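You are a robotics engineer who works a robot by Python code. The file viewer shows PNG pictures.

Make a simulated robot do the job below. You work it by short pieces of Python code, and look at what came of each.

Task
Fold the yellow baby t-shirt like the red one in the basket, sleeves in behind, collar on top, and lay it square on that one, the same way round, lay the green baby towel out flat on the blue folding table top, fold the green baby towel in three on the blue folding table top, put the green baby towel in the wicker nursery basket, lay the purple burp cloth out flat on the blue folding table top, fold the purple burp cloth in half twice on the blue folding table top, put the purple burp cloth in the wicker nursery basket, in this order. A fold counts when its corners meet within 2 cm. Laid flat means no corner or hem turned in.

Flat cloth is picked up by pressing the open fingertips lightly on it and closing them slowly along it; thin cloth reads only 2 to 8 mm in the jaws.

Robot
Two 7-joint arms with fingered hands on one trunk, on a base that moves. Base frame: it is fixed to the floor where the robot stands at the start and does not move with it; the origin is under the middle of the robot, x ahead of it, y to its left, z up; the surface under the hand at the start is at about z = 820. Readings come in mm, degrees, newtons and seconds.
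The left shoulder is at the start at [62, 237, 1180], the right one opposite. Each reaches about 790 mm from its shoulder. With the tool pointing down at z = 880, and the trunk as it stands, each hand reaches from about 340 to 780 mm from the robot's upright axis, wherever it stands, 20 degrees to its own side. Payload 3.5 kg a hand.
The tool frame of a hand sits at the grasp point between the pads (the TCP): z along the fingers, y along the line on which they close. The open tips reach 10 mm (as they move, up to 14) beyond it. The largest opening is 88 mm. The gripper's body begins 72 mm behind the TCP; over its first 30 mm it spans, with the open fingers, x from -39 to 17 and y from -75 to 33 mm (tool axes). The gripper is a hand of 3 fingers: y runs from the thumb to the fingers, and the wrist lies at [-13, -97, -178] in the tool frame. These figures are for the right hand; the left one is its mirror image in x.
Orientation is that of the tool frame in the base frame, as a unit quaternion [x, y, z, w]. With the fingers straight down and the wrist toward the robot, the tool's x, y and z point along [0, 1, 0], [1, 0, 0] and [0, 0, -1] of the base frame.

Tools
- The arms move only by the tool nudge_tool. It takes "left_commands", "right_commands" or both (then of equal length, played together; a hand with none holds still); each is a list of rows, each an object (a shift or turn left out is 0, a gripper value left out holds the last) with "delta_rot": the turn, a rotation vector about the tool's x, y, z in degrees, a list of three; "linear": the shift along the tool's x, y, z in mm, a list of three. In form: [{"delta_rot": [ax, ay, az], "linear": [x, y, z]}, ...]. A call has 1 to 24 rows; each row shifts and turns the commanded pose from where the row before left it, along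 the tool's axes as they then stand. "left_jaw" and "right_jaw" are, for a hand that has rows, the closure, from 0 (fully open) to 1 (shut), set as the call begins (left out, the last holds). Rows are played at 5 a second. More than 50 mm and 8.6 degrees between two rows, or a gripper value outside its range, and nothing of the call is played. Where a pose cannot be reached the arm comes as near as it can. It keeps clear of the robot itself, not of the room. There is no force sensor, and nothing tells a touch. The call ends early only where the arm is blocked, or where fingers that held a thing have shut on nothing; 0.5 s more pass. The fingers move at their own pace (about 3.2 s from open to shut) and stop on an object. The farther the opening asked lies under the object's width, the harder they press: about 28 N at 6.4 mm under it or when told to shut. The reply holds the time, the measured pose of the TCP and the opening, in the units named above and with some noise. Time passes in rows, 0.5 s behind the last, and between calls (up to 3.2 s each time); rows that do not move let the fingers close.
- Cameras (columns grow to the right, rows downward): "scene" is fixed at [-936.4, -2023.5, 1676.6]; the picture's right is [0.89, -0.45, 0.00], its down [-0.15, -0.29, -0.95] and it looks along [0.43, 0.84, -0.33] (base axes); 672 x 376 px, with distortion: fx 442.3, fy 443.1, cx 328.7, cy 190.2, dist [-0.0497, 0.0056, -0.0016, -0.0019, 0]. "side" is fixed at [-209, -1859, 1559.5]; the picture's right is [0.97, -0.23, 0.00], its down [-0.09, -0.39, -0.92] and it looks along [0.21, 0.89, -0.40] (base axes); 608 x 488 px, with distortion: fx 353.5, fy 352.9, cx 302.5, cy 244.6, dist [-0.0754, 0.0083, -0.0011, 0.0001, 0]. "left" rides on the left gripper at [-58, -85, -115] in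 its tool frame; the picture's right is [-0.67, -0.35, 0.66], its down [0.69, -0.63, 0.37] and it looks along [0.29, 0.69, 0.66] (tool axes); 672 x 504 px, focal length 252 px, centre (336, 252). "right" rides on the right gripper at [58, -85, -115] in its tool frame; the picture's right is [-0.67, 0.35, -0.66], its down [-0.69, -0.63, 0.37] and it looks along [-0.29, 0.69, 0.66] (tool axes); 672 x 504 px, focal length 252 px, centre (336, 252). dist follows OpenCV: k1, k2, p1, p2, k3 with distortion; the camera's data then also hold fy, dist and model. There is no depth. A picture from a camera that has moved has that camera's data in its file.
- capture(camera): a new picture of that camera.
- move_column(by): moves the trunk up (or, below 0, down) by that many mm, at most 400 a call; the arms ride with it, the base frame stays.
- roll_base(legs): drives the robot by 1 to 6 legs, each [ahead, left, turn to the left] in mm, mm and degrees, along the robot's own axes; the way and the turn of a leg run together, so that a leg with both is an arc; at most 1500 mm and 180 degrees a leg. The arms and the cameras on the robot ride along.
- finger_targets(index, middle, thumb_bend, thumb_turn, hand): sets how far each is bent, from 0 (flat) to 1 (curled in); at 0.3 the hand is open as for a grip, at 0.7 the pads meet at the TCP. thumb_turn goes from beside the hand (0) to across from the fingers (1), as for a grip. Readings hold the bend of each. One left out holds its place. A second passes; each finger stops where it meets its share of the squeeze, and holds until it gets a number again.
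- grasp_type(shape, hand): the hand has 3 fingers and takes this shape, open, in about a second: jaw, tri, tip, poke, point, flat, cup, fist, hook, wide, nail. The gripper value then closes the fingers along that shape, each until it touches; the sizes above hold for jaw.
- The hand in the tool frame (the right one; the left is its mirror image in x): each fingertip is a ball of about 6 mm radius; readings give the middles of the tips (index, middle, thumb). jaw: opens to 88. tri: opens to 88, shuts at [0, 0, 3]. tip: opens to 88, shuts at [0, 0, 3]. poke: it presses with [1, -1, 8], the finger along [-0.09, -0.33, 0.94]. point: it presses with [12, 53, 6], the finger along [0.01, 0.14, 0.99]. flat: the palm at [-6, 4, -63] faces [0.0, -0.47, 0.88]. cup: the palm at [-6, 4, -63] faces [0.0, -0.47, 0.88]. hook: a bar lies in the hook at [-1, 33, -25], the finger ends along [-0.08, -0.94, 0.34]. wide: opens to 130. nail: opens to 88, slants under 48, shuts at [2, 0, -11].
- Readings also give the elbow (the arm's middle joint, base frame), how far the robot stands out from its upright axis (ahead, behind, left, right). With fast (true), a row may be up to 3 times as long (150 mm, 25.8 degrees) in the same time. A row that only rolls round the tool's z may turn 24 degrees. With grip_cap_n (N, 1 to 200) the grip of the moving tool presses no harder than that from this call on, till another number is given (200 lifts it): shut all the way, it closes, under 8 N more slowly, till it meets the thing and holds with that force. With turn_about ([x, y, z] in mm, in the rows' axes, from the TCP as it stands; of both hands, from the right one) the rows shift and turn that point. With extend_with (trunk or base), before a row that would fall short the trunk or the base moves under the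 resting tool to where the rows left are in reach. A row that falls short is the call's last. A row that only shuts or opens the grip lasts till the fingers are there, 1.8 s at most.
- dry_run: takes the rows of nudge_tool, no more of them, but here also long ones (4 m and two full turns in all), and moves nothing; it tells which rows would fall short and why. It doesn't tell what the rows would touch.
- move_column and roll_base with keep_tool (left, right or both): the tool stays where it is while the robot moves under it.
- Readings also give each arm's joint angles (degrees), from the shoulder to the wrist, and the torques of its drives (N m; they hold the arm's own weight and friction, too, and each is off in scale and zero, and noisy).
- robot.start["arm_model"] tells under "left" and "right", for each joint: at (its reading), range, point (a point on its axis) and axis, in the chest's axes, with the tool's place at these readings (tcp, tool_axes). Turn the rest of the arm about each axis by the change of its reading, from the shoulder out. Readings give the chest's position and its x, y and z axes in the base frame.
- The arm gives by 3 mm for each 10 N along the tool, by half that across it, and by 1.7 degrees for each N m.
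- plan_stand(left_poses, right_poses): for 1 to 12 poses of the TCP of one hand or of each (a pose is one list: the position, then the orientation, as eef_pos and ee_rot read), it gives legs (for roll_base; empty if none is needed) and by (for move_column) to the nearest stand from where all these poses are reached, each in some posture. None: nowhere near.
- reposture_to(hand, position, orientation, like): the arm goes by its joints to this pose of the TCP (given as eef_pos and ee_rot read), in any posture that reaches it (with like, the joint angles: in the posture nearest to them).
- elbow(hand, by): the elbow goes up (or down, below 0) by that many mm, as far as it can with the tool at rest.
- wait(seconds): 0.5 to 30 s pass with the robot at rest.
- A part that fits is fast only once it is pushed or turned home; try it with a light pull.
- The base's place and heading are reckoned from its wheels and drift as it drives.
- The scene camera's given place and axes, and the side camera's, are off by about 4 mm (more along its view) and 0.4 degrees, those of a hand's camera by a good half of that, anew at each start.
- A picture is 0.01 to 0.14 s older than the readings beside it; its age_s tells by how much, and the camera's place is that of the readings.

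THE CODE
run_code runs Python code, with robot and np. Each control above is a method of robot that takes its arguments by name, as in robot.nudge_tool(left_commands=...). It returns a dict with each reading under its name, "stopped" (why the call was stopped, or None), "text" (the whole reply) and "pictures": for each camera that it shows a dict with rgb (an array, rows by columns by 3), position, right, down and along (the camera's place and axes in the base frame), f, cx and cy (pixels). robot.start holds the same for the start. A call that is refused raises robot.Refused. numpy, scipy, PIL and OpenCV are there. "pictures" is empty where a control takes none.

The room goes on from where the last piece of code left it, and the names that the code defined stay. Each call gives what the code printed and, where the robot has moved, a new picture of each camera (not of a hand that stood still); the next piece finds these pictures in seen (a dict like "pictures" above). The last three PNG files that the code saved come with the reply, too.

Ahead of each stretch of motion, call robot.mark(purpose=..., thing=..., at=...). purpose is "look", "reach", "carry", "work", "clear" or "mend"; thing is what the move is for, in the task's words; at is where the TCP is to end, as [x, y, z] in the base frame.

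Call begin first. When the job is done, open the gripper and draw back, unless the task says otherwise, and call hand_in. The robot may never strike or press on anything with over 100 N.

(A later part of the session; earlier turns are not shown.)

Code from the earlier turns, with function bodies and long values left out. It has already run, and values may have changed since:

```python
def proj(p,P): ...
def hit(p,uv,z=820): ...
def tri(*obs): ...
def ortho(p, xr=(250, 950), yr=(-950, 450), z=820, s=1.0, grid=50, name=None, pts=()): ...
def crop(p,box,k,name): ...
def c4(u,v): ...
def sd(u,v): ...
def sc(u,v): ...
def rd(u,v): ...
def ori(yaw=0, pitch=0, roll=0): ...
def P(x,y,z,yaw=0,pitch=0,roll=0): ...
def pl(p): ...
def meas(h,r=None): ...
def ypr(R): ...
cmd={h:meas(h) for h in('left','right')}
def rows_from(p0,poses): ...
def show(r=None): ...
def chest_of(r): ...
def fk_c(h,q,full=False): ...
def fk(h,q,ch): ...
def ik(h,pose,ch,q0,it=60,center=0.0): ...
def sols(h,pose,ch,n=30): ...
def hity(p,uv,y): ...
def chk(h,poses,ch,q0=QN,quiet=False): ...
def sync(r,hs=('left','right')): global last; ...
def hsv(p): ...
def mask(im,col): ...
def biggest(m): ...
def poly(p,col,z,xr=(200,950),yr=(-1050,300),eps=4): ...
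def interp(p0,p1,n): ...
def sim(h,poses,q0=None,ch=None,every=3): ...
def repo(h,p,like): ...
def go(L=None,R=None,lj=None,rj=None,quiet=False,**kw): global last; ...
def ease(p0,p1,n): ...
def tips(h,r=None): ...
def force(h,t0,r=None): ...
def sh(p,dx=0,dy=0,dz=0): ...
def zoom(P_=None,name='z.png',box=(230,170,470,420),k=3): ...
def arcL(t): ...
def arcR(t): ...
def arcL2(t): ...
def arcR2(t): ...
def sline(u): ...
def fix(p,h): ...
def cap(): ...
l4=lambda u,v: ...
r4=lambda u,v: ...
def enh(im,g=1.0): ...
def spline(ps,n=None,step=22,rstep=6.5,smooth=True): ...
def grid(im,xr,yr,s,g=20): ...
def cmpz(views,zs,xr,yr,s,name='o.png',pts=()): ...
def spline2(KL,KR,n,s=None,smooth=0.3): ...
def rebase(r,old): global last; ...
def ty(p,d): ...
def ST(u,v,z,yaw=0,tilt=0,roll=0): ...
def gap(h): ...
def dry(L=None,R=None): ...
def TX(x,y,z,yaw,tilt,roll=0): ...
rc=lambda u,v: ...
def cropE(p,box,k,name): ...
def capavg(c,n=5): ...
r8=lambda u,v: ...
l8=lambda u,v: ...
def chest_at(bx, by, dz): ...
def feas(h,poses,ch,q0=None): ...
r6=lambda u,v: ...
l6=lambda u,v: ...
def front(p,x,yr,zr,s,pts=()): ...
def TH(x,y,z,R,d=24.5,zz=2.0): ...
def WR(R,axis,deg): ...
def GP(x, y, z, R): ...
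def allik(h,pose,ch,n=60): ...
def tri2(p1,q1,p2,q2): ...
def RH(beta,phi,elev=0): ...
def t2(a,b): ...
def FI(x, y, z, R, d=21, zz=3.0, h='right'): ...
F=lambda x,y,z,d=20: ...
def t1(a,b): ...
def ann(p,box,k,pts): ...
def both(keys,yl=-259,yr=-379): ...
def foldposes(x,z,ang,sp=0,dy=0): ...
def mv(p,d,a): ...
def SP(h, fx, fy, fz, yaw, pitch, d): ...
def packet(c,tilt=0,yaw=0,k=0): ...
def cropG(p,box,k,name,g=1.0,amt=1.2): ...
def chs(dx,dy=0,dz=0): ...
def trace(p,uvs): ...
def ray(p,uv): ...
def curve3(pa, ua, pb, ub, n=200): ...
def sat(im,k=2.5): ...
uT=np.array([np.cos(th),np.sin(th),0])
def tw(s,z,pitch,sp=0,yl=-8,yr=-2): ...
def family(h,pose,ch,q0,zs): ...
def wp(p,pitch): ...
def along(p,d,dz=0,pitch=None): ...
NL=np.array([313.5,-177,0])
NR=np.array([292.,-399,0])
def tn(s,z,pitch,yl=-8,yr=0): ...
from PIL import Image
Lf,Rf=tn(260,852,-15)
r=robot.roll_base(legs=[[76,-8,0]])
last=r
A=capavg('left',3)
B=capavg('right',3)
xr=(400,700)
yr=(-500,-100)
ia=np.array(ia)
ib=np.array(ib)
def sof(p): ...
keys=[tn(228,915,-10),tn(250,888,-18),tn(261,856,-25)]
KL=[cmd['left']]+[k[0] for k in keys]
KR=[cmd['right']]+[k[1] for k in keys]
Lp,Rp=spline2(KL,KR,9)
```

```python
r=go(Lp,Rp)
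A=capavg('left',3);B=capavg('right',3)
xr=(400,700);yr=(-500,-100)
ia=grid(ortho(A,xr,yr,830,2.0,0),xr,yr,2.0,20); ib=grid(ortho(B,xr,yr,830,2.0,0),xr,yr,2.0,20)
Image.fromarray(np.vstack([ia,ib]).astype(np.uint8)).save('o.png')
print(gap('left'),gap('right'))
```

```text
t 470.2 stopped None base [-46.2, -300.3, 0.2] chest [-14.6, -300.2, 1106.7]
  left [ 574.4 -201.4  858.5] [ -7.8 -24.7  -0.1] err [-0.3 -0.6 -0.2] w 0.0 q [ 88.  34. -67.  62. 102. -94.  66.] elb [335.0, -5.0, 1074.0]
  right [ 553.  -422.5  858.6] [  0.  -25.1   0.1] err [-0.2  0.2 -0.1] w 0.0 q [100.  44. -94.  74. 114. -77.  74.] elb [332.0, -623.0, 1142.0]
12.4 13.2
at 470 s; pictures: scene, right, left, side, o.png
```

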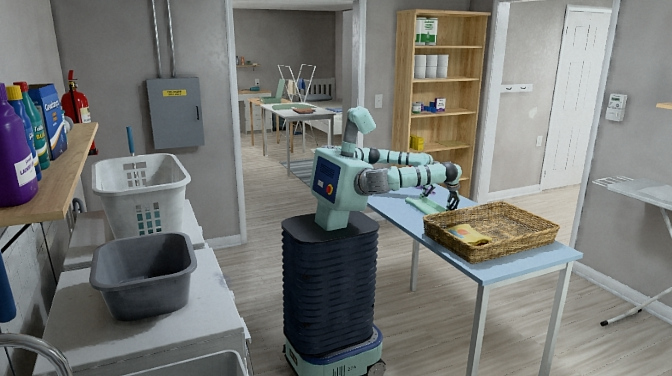

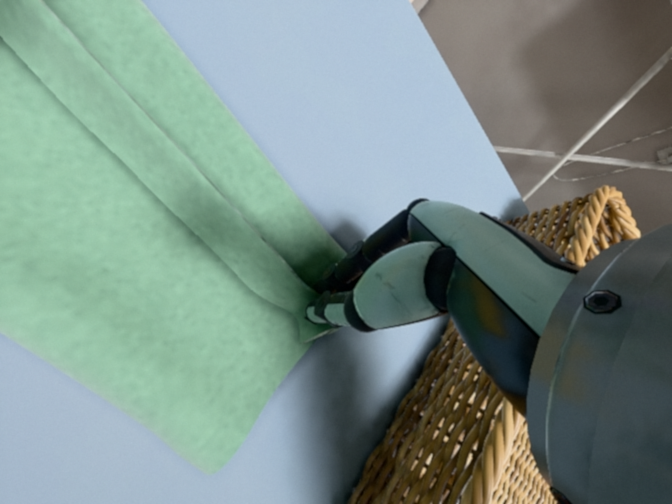

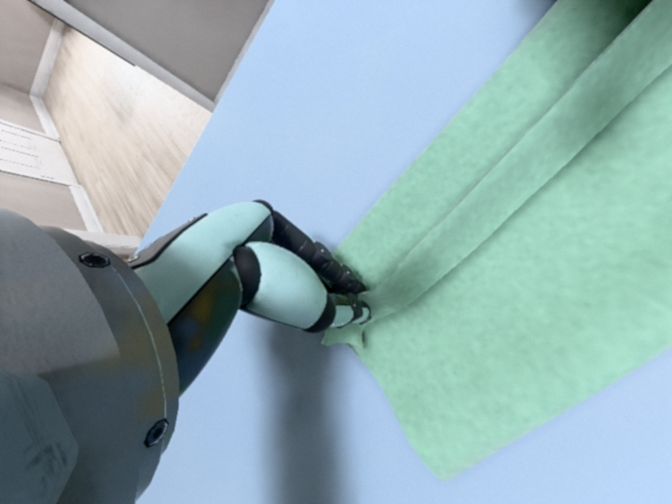

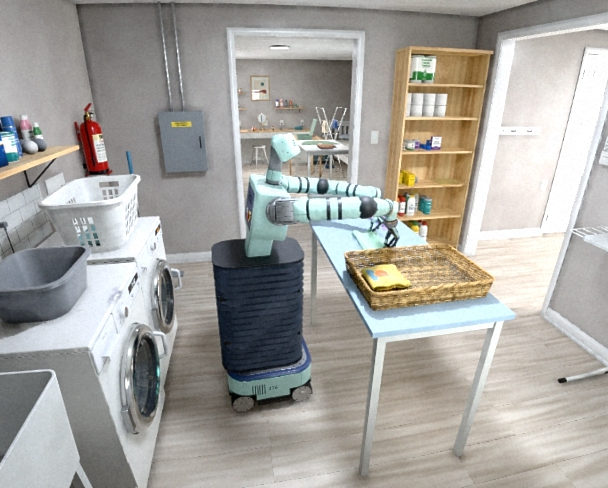

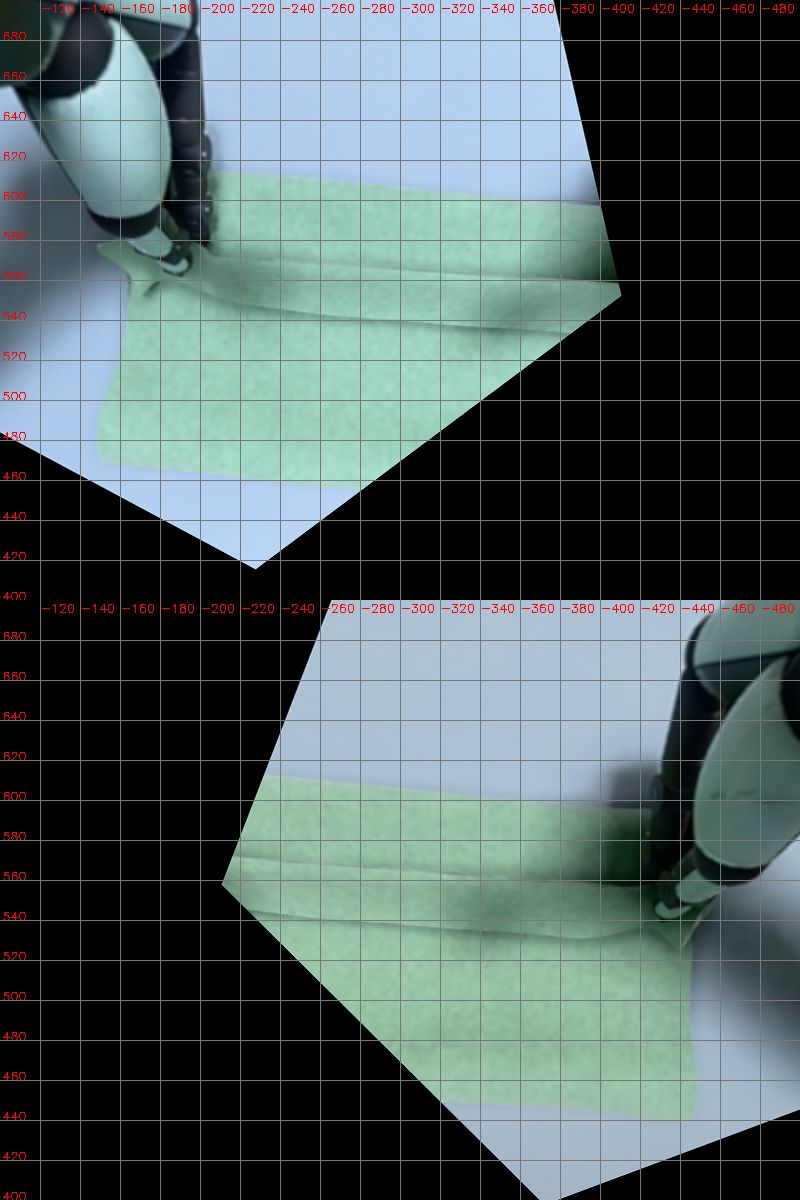

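```python
robot.mark(purpose='clear',thing='green baby towel',at=[float(v) for v in tn(275,858,-20)[1][0]])
keys=[tn(265,856,-24),tn(276,858,-20)]
KL=[cmd['left']]+[k[0] for k in keys]; KR=[cmd['right']]+[k[1] for k in keys]
Lp,Rp=spline2(KL,KR,7)
r=go(Lp,Rp,lj=0.5,rj=0.5)
A=capavg('left',3);B=capavg('right',3)
xr=(400,700);yr=(-500,-100)
ia=grid(ortho(A,xr,yr,832,2.0,0),xr,yr,2.0,20); ib=grid(ortho(B,xr,yr,832,2.0,0),xr,yr,2.0,20)
Image.fromarray(np.vstack([ia,ib]).astype(np.uint8)).save('o.png')
print(gap('left'),gap('right'),tips('left'),tips('right'))
```

```text
t 472.0 stopped None base [-46.2, -300.3, 0.2] chest [-14.3, -300.1, 1106.7]
  left [ 589.7 -202.   860.4] [ -8.1 -20.1   0. ] err [ 0.3  0.2 -0.4] w 44.5 q [ 87.  34. -66.  62.  97. -90.  65.] elb [335.0, -3.0, 1073.0]
  right [ 568.  -423.9  860.1] [ -0.  -20.2  -0.2] err [ 0.1  0.1 -0.7] w 44.0 q [100.  44. -94.  75. 108. -73.  75.] elb [332.0, -625.0, 1143.0]
57.2 57.6 [[ 614.6 -210.9  847.7]
 [ 615.8 -196.7  847.5]
 [ 561.6 -198.2  866.9]] [[ 593.4 -419.   846.5]
 [ 592.8 -433.3  847.1]
 [ 539.7 -423.5  868.5]]
at 472 s; pictures: scene, right, left, side, o.png
```

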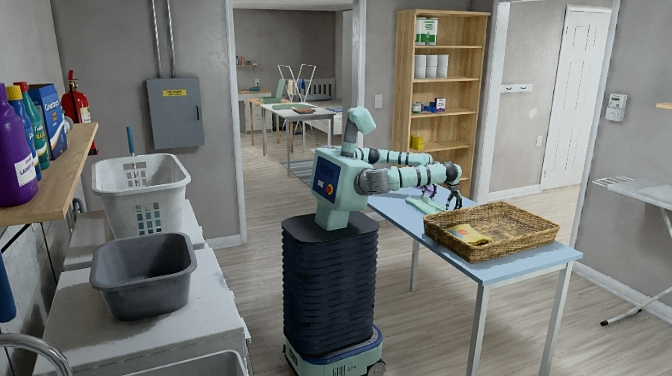

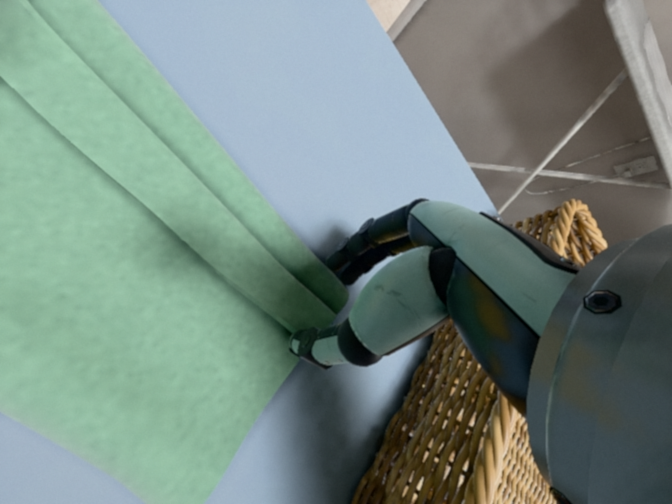

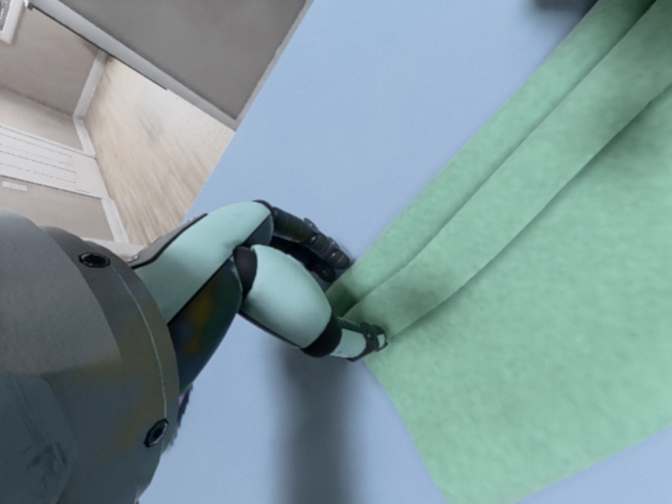

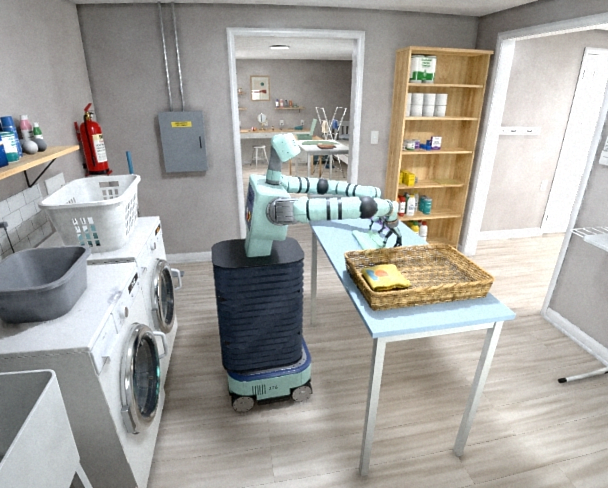

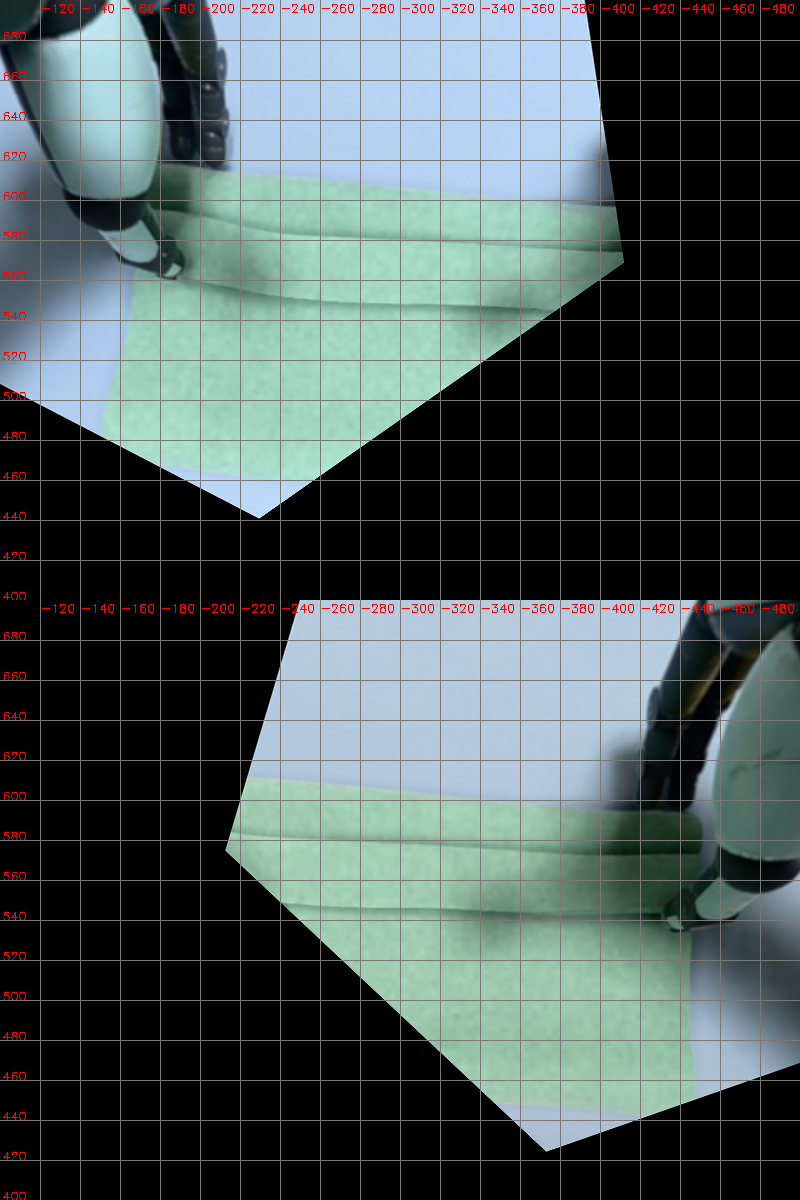

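```python
import cv2
from scipy import ndimage as ndi
A=capavg('left',8);B=capavg('right',8)
def sweep(A,B,xr,yr,zs,s=1.0,win=(5,60),hp=4):
    sc=[]
    for z in zs:
        a=np.array(ortho(A,xr,yr,z,s,0)).astype(float); b=np.array(ortho(B,xr,yr,z,s,0)).astype(float)
        va=(a.sum(2)>0)&(b.sum(2)>0)
        va=ndi.binary_erosion(va,iterations=6)
        a=a[...,1];b=b[...,1]
        a=ndi.gaussian_filter(a,0.8*s)-ndi.gaussian_filter(a,(0.8*s,hp*s)); b=ndi.gaussian_filter(b,0.8*s)-ndi.gaussian_filter(b,(0.8*s,hp*s))
        a*=va;b*=va
        w=(int(win[0]*s),int(win[1]*s))
        n=ndi.uniform_filter(a*b,w)/np.sqrt(ndi.uniform_filter(a*a,w)*ndi.uniform_filter(b*b,w)+1e-6)
        sc.append(n)
    return np.array(sc)
zs=np.arange(818,866,1.0)
xr=(450,630);yr=(-400,-220)
sc=sweep(A,B,xr,yr,zs,1.0,(7,90))
for x in range(460,616,5):
    i=xr[1]-x;j=90
    k=np.nanargmax(sc[:,i,j]); print(x,zs[k],round(sc[k,i,j],2))
cropG(A,(280,200,480,400),4,'a.png');cropG(B,(220,200,420,400),4,'b.png')
```

```text
460 839.0 0.0
465 839.0 0.0
470 839.0 0.0
475 839.0 0.0
480 839.0 0.0
485 839.0 0.0
490 824.0 1.0
495 832.0 0.98
500 842.0 1.0
505 851.0 1.0
510 853.0 0.49
515 857.0 0.45
520 857.0 0.27
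525 853.0 0.19
530 836.0 0.34
535 836.0 0.44
540 837.0 0.41
545 837.0 0.44
550 845.0 0.29
555 845.0 0.34
560 844.0 0.42
565 845.0 0.54
570 844.0 0.28
575 857.0 0.25
580 836.0 0.5
585 836.0 0.63
590 839.0 0.53
595 840.0 0.5
600 853.0 0.17
605 850.0 0.19
610 837.0 0.26
615 838.0 0.12
at 472 s; pictures: a.png, b.png
```

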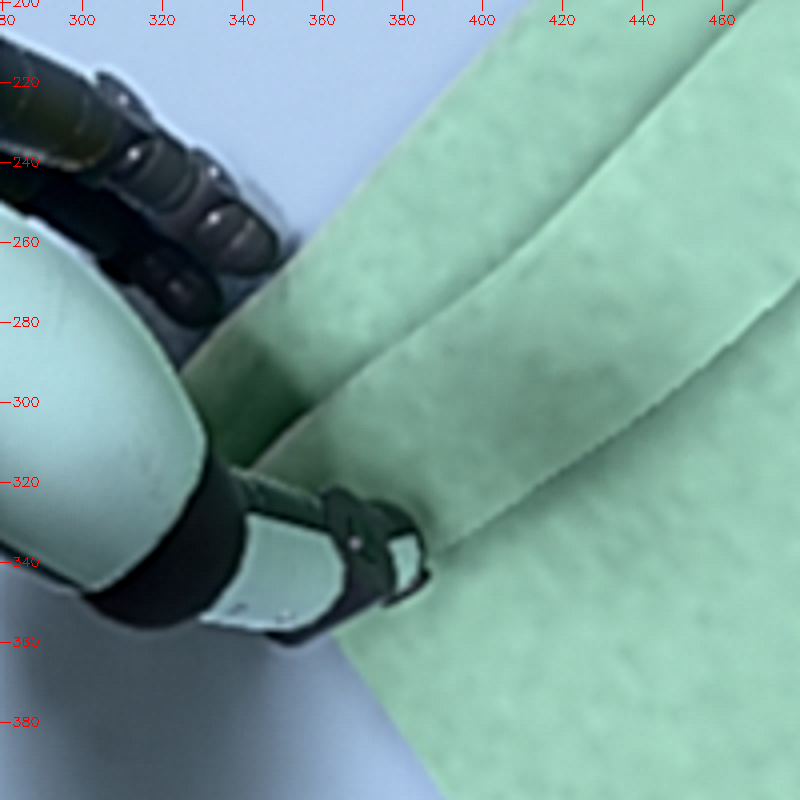

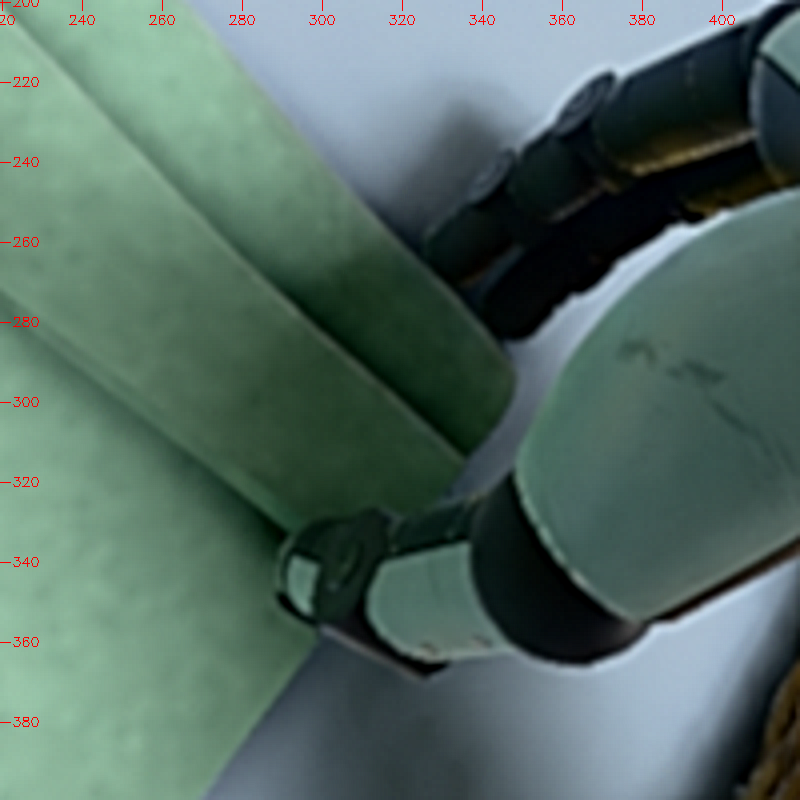

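```python
def thn(s,z,pitch,d=32,yl=-8,yr=0,dl=0,dr=0):
    pl=np.array(NL)[:2]+uT[:2]*s; pr=np.array(NR)[:2]+uT[:2]*s
    return TH(pl[0],pl[1]+dl,z,ori(yl,pitch),d), TH(pr[0],pr[1]+dr,z,ori(yr,pitch),d)
keys=[thn(238,856,-4),thn(231,842,10),thn(240,839.5,12),thn(262,839.5,12),thn(290,841.5,10),thn(316,846,6)]
KL=[cmd['left']]+[k[0] for k in keys]; KR=[cmd['right']]+[k[1] for k in keys]
L1,R1=spline2(KL[:3],KR[:3],6)
L2,R2=spline2(KL[2:],KR[2:],12)
Lp,Rp=L1+L2,R1+R2
for p in Lp: print(p[0],ypr(p[1]), p[0]+p[1].apply([0,-32,2]))
print(sim('left',Lp)); print(sim('right',Rp))
```

```text
[ 587.7 -202.6  859.7] [ -8.  -15.8  -0. ] [ 556.7 -198.2  866.5]
[ 585.5 -202.9  858.1] [ -8.  -10.7   0. ] [ 553.9 -198.5  862.1]
[ 582.8 -203.   856.1] [-8. -5. -0.] [ 551.  -198.6  856.9]
[ 579.8 -202.9  853.9] [-8.   0.7 -0. ] [ 548.2 -198.5  851.5]
[ 576.9 -202.7  851.6] [-8.   5.8  0. ] [ 545.6 -198.2  846.3]
[ 574.4 -202.3  849.5] [-8. 10. -0.] [ 543.5 -197.9  842. ]
[ 579.8 -202.8  848.4] [-8.  11.2 -0. ] [ 549.1 -198.4  840.2]
[ 586.1 -203.3  848.1] [-8. 12.  0.] [ 555.5 -199.   839.5]
[ 593.2 -204.   848.1] [-8. 12.  0.] [ 562.6 -199.7  839.5]
[ 600.8 -204.7  848.1] [-8. 12.  0.] [ 570.3 -200.4  839.5]
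[ 608.8 -205.4  848.1] [-8.  11.7  0. ] [ 578.2 -201.1  839.7]
[ 617.  -206.1  848.3] [-8.  11.2  0. ] [ 586.3 -201.8  840.2]
[ 625.1 -206.9  848.6] [-8.  10.6  0. ] [ 594.3 -202.6  840.8]
[ 633.1 -207.6  849. ] [-8. 10.  0.] [ 602.2 -203.3  841.5]
[ 640.7 -208.3  849.5] [-8.   8.9 -0. ] [ 609.7 -204.   842.6]
[ 647.7 -209.   850.1] [-8.   7.8  0. ] [ 616.6 -204.6  843.8]
[ 654.1 -209.5  850.7] [-8.   6.8  0. ] [ 622.8 -205.1  844.9]
[ 659.5 -210.   851.3] [-8.  6.  0.] [ 628.2 -205.6  846. ]
   left [ 582.8 -203.   856.1] [-8. -5. -0.] q [ 82.  42. -68.  82.  77. -79.  77.] e 0 a 0 elb [ 322.   42. 1061.]
   left [ 574.4 -202.3  849.5] [-8. 10. -0.] q [ 76.  46. -69.  96.  53. -74.  90.] e 0 a 0 elb [ 304.   73. 1040.]
   left [ 593.2 -204.   848.1] [-8. 12.  0.] q [ 76.  44. -69.  92.  50. -70.  88.] e 0 a 0 elb [ 307.   65. 1036.]
   left [ 617.  -206.1  848.3] [-8.  11.2  0. ] q [ 78.  42. -69.  84.  53. -67.  83.] e 0 a 0 elb [ 315.   49. 1040.]
   left [ 640.7 -208.3  849.5] [-8.   8.9 -0. ] q [ 81.  38. -70.  75.  58. -63.  76.] e 0 a 0 elb [ 324.   28. 1046.]
   left [ 659.5 -210.   851.3] [-8.  6.  0.] q [ 84.  34. -69.  65.  64. -62.  68.] e 0 a 0 elb [ 332.    6. 1052.]
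[ 83.5  34.2 -69.4  64.9  64.4 -61.8  68. ]
   right [ 561.6 -420.7  856.1] [ 0. -5.  0.] q [100.  50. -98.  91.  81. -64.  95.] e 0 a 0 elb [ 324. -649. 1150.]
   right [ 553.2 -419.9  849.5] [ 0. 10.  0.] q [  97.   52. -100.  104.   55.  -69.  118.] e 0 a 0 elb [ 318. -665. 1137.]
   right [ 572.  -421.7  848.1] [ 0. 12.  0.] q [  96.   51. -100.  100.   52.  -67.  117.] e 0 a 0 elb [ 320. -661. 1131.]
   right [ 595.8 -423.8  848.3] [ 0.  11.2  0. ] q [  97.   49. -100.   93.   54.  -62.  111.] e 0 a 0 elb [ 324. -652. 1131.]
   right [ 619.5 -426.   849.5] [0.  8.9 0. ] q [  98.   47. -100.   85.   60.  -57.  103.] e 0 a 0 elb [ 330. -639. 1132.]
   right [ 638.3 -427.6  851.3] [0. 6. 0.] q [  99.   44. -100.   77.   68.  -53.   93.] e 0 a 0 elb [ 335. -625. 1132.]
[  98.6   44.  -100.2   77.1   68.4  -53.2   92.8]
at 472 s; pictures: none, as the robot has not moved
```

```python
Lp=[sh(p,dz=1.2*min(1,(i+1)/5)) for i,p in enumerate(Lp)];Rp=[sh(p,dz=1.2*min(1,(i+1)/5)) for i,p in enumerate(Rp)]
robot.mark(purpose='work',thing='green baby towel: brush the hem flat',at=[float(v) for v in Rp[-1][0]])
r=go(Lp,Rp,lj=0.42,rj=0.42)
A=capavg('left',3);B=capavg('right',3)
xr=(400,700);yr=(-500,-100)
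ia=grid(ortho(A,xr,yr,834,2.0,0),xr,yr,2.0,20); ib=grid(ortho(B,xr,yr,834,2.0,0),xr,yr,2.0,20)
Image.fromarray(np.vstack([ia,ib]).astype(np.uint8)).save('o.png')
print(gap('left'),gap('right'),tips('left'),tips('right'))
```

```text
t 476.2 stopped None base [-46.2, -300.3, 0.2] chest [-14.2, -300.2, 1106.2]
  left [ 659.4 -210.3  852.6] [-8.1  6.2  0.1] err [-0.1 -0.3  0.1] w 52.0 q [ 83.  35. -68.  67.  64. -63.  68.] elb [328.0, 8.0, 1052.0]
  right [ 638.9 -427.6  852.9] [0.  5.8 0. ] err [0.6 0.  0.4] w 50.5 q [  99.   44. -100.   78.   69.  -54.   93.] elb [332.0, -628.0, 1134.0]
63.6 62.6 [[ 690.  -220.8  853.6]
 [ 691.9 -205.6  853.1]
 [ 627.9 -206.7  846.7]] [[ 669.7 -422.3  853.4]
 [ 670.7 -436.5  852.9]
 [ 607.7 -427.7  848. ]]
at 476 s; pictures: scene, right, left, side, o.png
```

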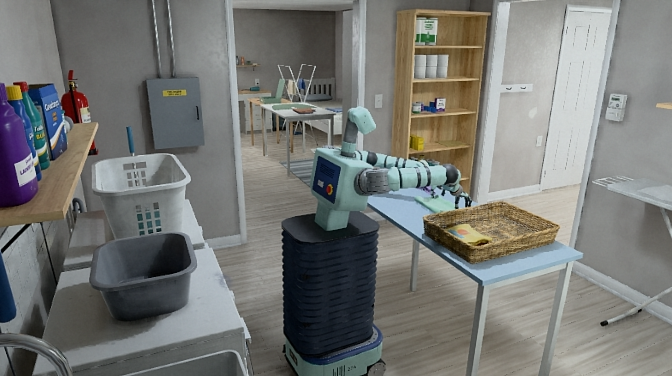

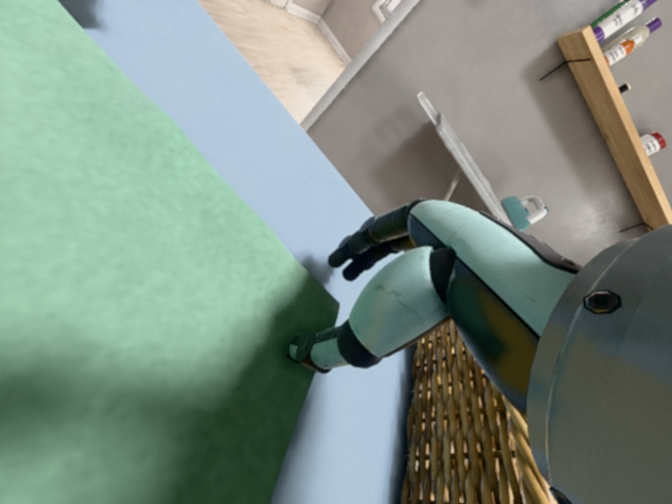

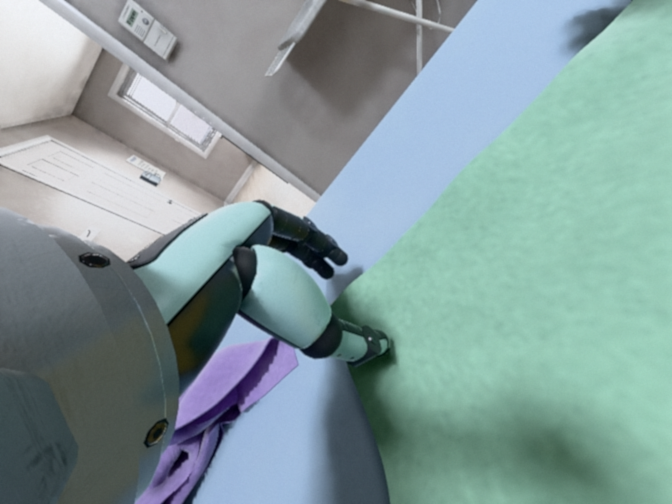

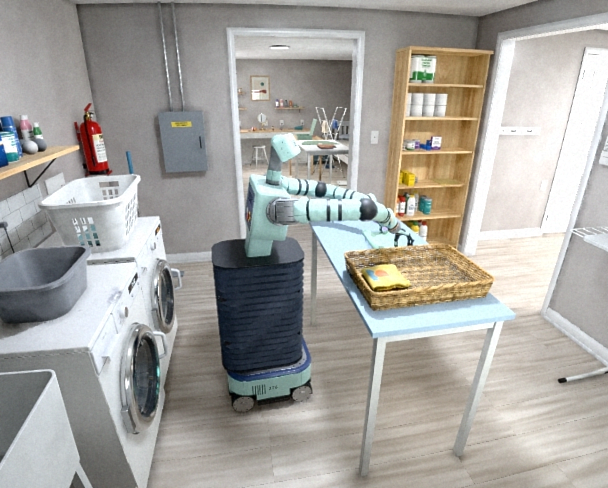

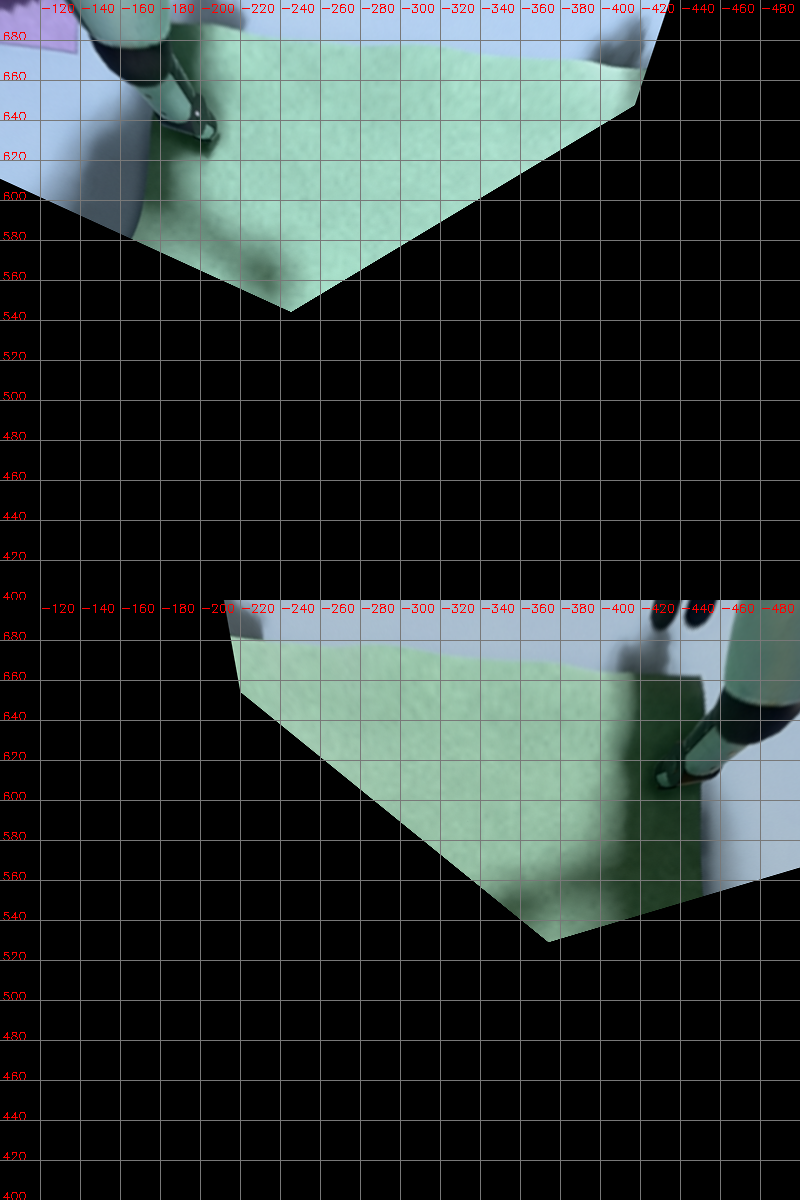

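```python
S=capavg('side',12);C=capavg('scene',12)
def mk(p,box,k,name,pts):
    im=Image.fromarray(np.clip(p['rgb'],0,255).astype(np.uint8)).crop(box).resize(((box[2]-box[0])*k,(box[3]-box[1])*k),Image.BICUBIC)
    im=np.array(im)
    for Pt,col in pts:
        u,v=np.array(proj(p,np.array(Pt,float))).ravel()[:2]
        cv2.circle(im,(int((u+.5-box[0])*k),int((v+.5-box[1])*k)),3,col,-1)
    Image.fromarray(im).save(name)
pts=[((470,-155,828),(255,0,0)),((440,-440,828),(255,0,0)),((500,-160,828),(255,255,0)),((470,-440,828),(255,255,0)),((530,-163,828),(0,0,255)),((500,-443,828),(0,0,255)),((618,-168,828),(255,0,255)),((688,-175,828),(0,0,0))]
mk(S,(335,205,425,265),12,'s.png',pts); mk(C,(390,170,480,230),12,'c.png',pts)
cropG(capavg('left',4),(280,230,560,504),3,'a.png')
```

```text
at 476 s; pictures: s.png, c.png, a.png
```

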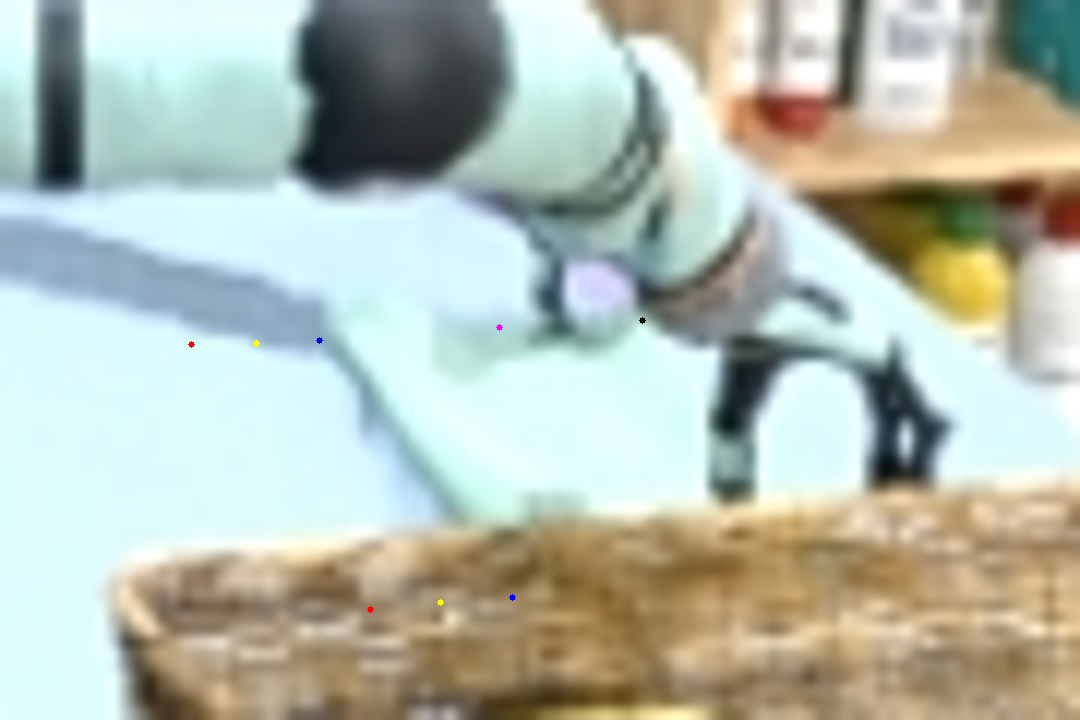

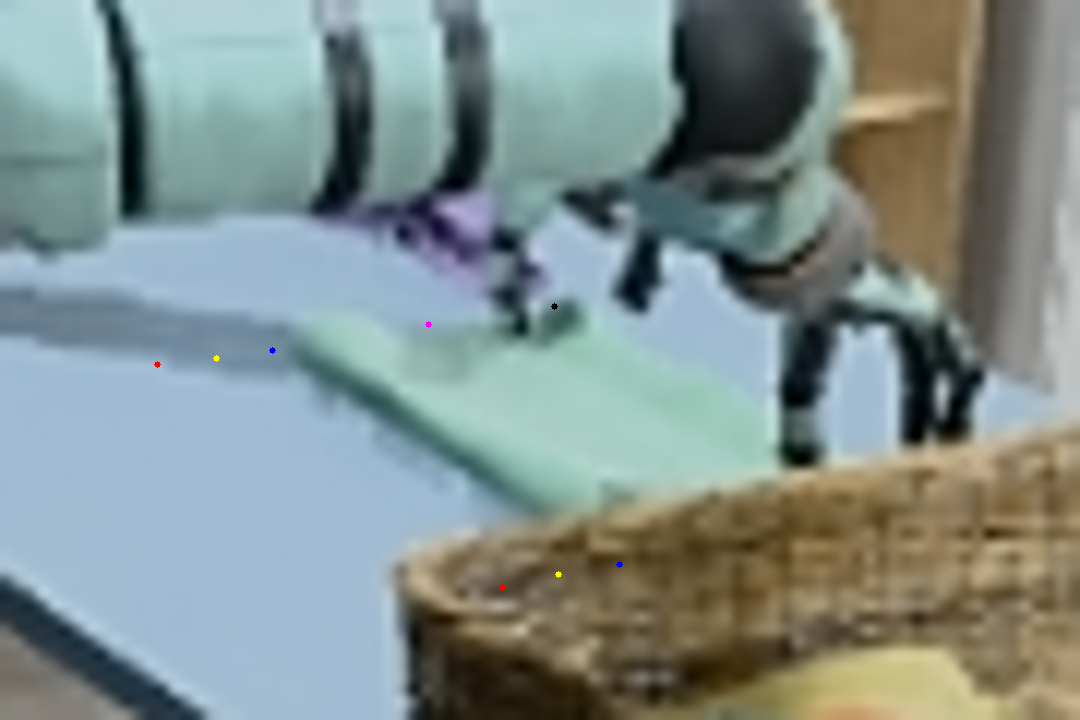

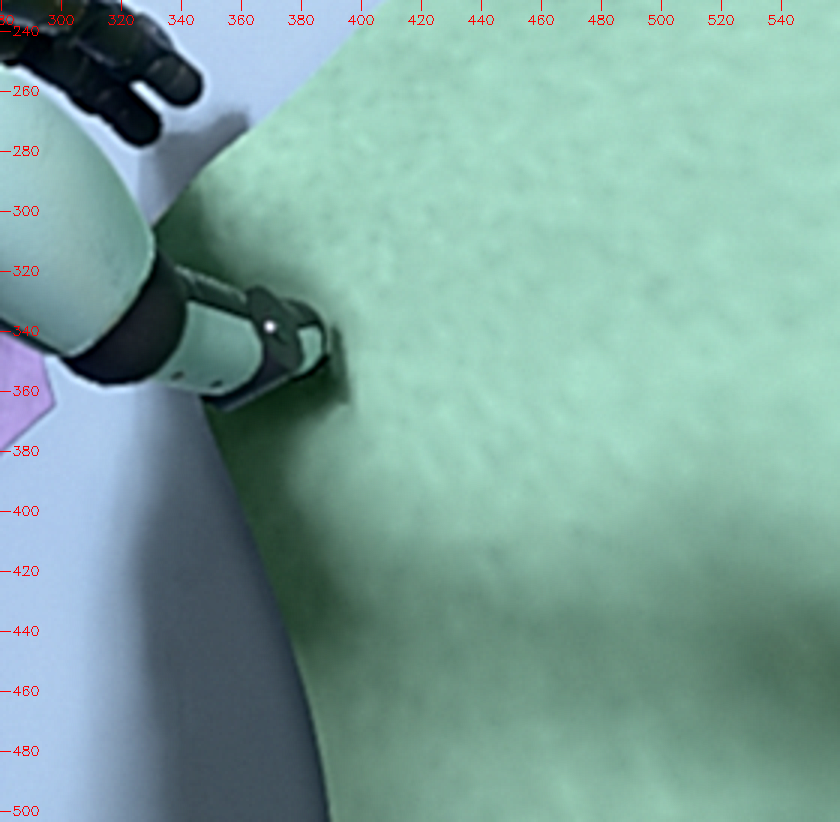

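```python
A=capavg('left',10);B=capavg('right',10)
zs=np.arange(818,866,1.0)
xr=(560,720);yr=(-420,-220)
sc=sweep(A,B,xr,yr,zs,1.0,(7,110))
for x in range(600,690,4):
    i=xr[1]-x;j=100
    k=np.nanargmax(sc[:,i,j]); print(x,zs[k],round(sc[k,i,j],2))
xr=(600,720);yr=(-480,-150)
ims=[np.hstack([grid(ortho(p,xr,yr,z,2.0,0),xr,yr,2.0,20) for p in (A,B)]) for z in (822,832,842)]
Image.fromarray(np.vstack(ims).astype(np.uint8)).save('o.png')
cropG(B,(220,200,420,504),3,'b.png',g=0.6)
```

```text
600 825.0 0.23
604 859.0 0.29
608 836.0 0.33
612 836.0 0.18
616 856.0 0.24
620 837.0 0.23
624 838.0 0.29
628 838.0 0.43
632 829.0 0.31
636 841.0 0.42
640 842.0 0.31
644 845.0 0.35
648 845.0 0.3
652 848.0 0.32
656 847.0 0.23
660 828.0 0.21
664 828.0 0.22
668 830.0 0.31
672 818.0 0.15
676 837.0 0.24
680 862.0 0.18
684 845.0 0.25
688 844.0 0.26
at 476 s; pictures: o.png, b.png
```

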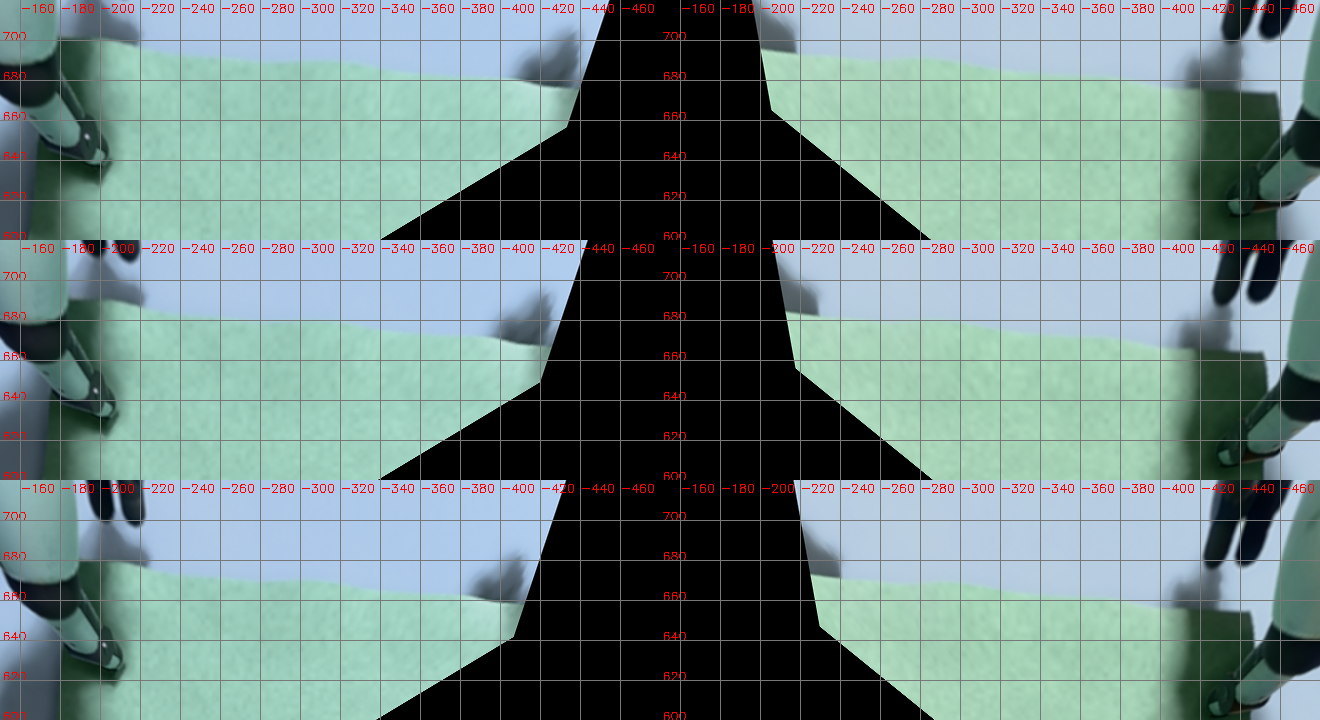

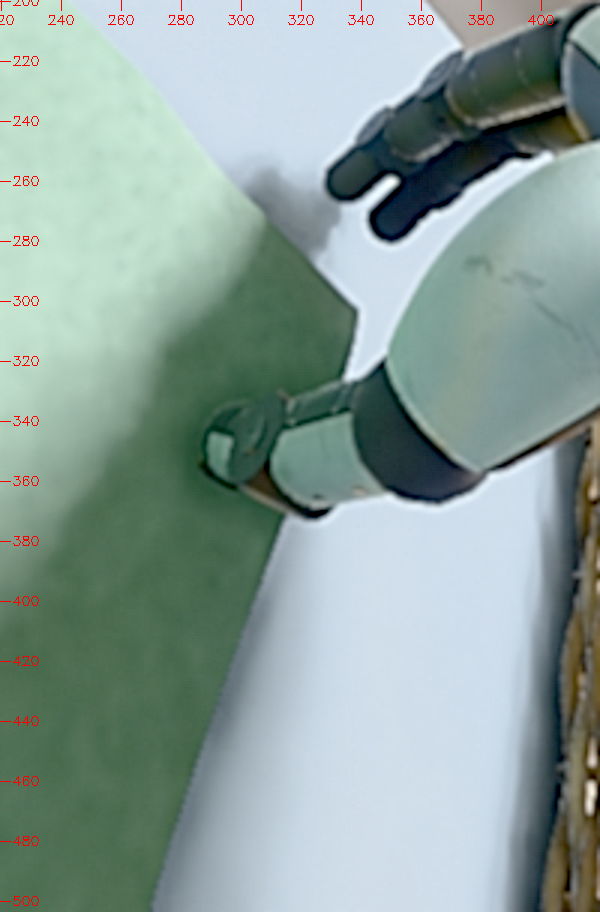

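```python
KL=[cmd['left'],P(660,-205,876,-12,8),P(665,-165,895,-35,16),P(668,-135,890,-55,24)]
KR=[cmd['right'],P(638,-427,876,0,6),P(605,-420,905,-2,6),P(565,-412,910,-4,6)]
Lp,Rp=spline2(KL,KR,11)
print(sim('left',Lp)); print(sim('right',Rp))
p=Lp[-1]; print('cam',p[0]+p[1].apply([-58,-85,-115]),'wrist',p[0]+p[1].apply([13,-97,-178]))
```

```text
left [ 661.  -197.   884.1] [-17.8  10.   -0.3] q [ 83.  41. -66.  70.  68. -55.  54.] e 0 a 0 elb [ 324.   38. 1061.]
   left [ 664.6 -168.2  894.9] [-33.1  15.3  -0.1] q [ 79.  47. -63.  69.  85. -41.  18.] e 0 a 0 elb [ 310.   70. 1059.]
   left [ 667.  -145.7  893.8] [-47.4  21.   -0.4] q [ 73.  45. -51.  59. 115. -45. -26.] e 0 a 0 elb [ 302.   73. 1033.]
   left [ 668. -135.  890.] [-55.  24.   0.] q [ 72.  41. -43.  50. 127. -55. -43.] e 0 a 0 elb [ 305.   60. 1021.]
[ 71.5  41.2 -43.1  50.1 126.7 -55.4 -42.9]
   right [ 634.3 -425.8  887. ] [-0.5  6.  -0. ] q [102.  46. -99.  80.  73. -57.  92.] e 0 a 0 elb [ 331. -631. 1153.]
   right [ 608.3 -420.7  904.1] [-1.8  6.   0. ] q [105.  49. -99.  89.  73. -63. 100.] e 0 a 0 elb [ 325. -641. 1170.]
   right [ 581.3 -415.2  909.1] [-3.3  6.   0. ] q [ 106.   51. -100.   96.   73.  -68.  108.] e 0 a 0 elb [ 320. -647. 1179.]
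   right [ 565. -412.  910.] [-4.  6.  0.] q [ 107.   52. -100.  100.   73.  -71.  113.] e 0 a 0 elb [ 318. -649. 1184.]
[ 107.3   51.9 -100.4  100.3   72.9  -71.   112.6]
cam [549.1 -66.3 960.5] wrist [ 586.3    4.4 1013.2]
at 476 s; pictures: none, as the robot has not moved
```

```python
robot.mark(purpose='look',thing='green baby towel: do the corners meet',at=[668,-135,890])
r=go(Lp,Rp)
A=capavg('left',8);B=capavg('right',8)
Image.fromarray(np.clip(A['rgb'],0,255).astype(np.uint8)).resize((1344,1008),Image.LANCZOS).save('a.png')
xr=(480,720);yr=(-480,-130)
Image.fromarray(np.vstack([grid(ortho(p,xr,yr,838,2.0,0),xr,yr,2.0,20) for p in (A,B)]).astype(np.uint8)).save('o.png')
```

```text
t 479.7 stopped None base [-46.2, -300.3, 0.2] chest [-14.5, -299.8, 1106.4]
  left [ 668.1 -134.6  889.9] [-55.1  24.1   0.2] err [ 0.1  0.4 -0.1] w 52.0 q [ 70.  41. -41.  52. 124. -56. -42.] elb [300.0, 61.0, 1018.0]
  right [ 565.2 -412.1  910. ] [-3.9  6.  -0.1] err [ 0.2 -0.1  0. ] w 50.5 q [ 108.   52. -100.  101.   73.  -72.  113.] elb [315.0, -651.0, 1185.0]
at 480 s; pictures: scene, right, left, side, a.png, o.png
```

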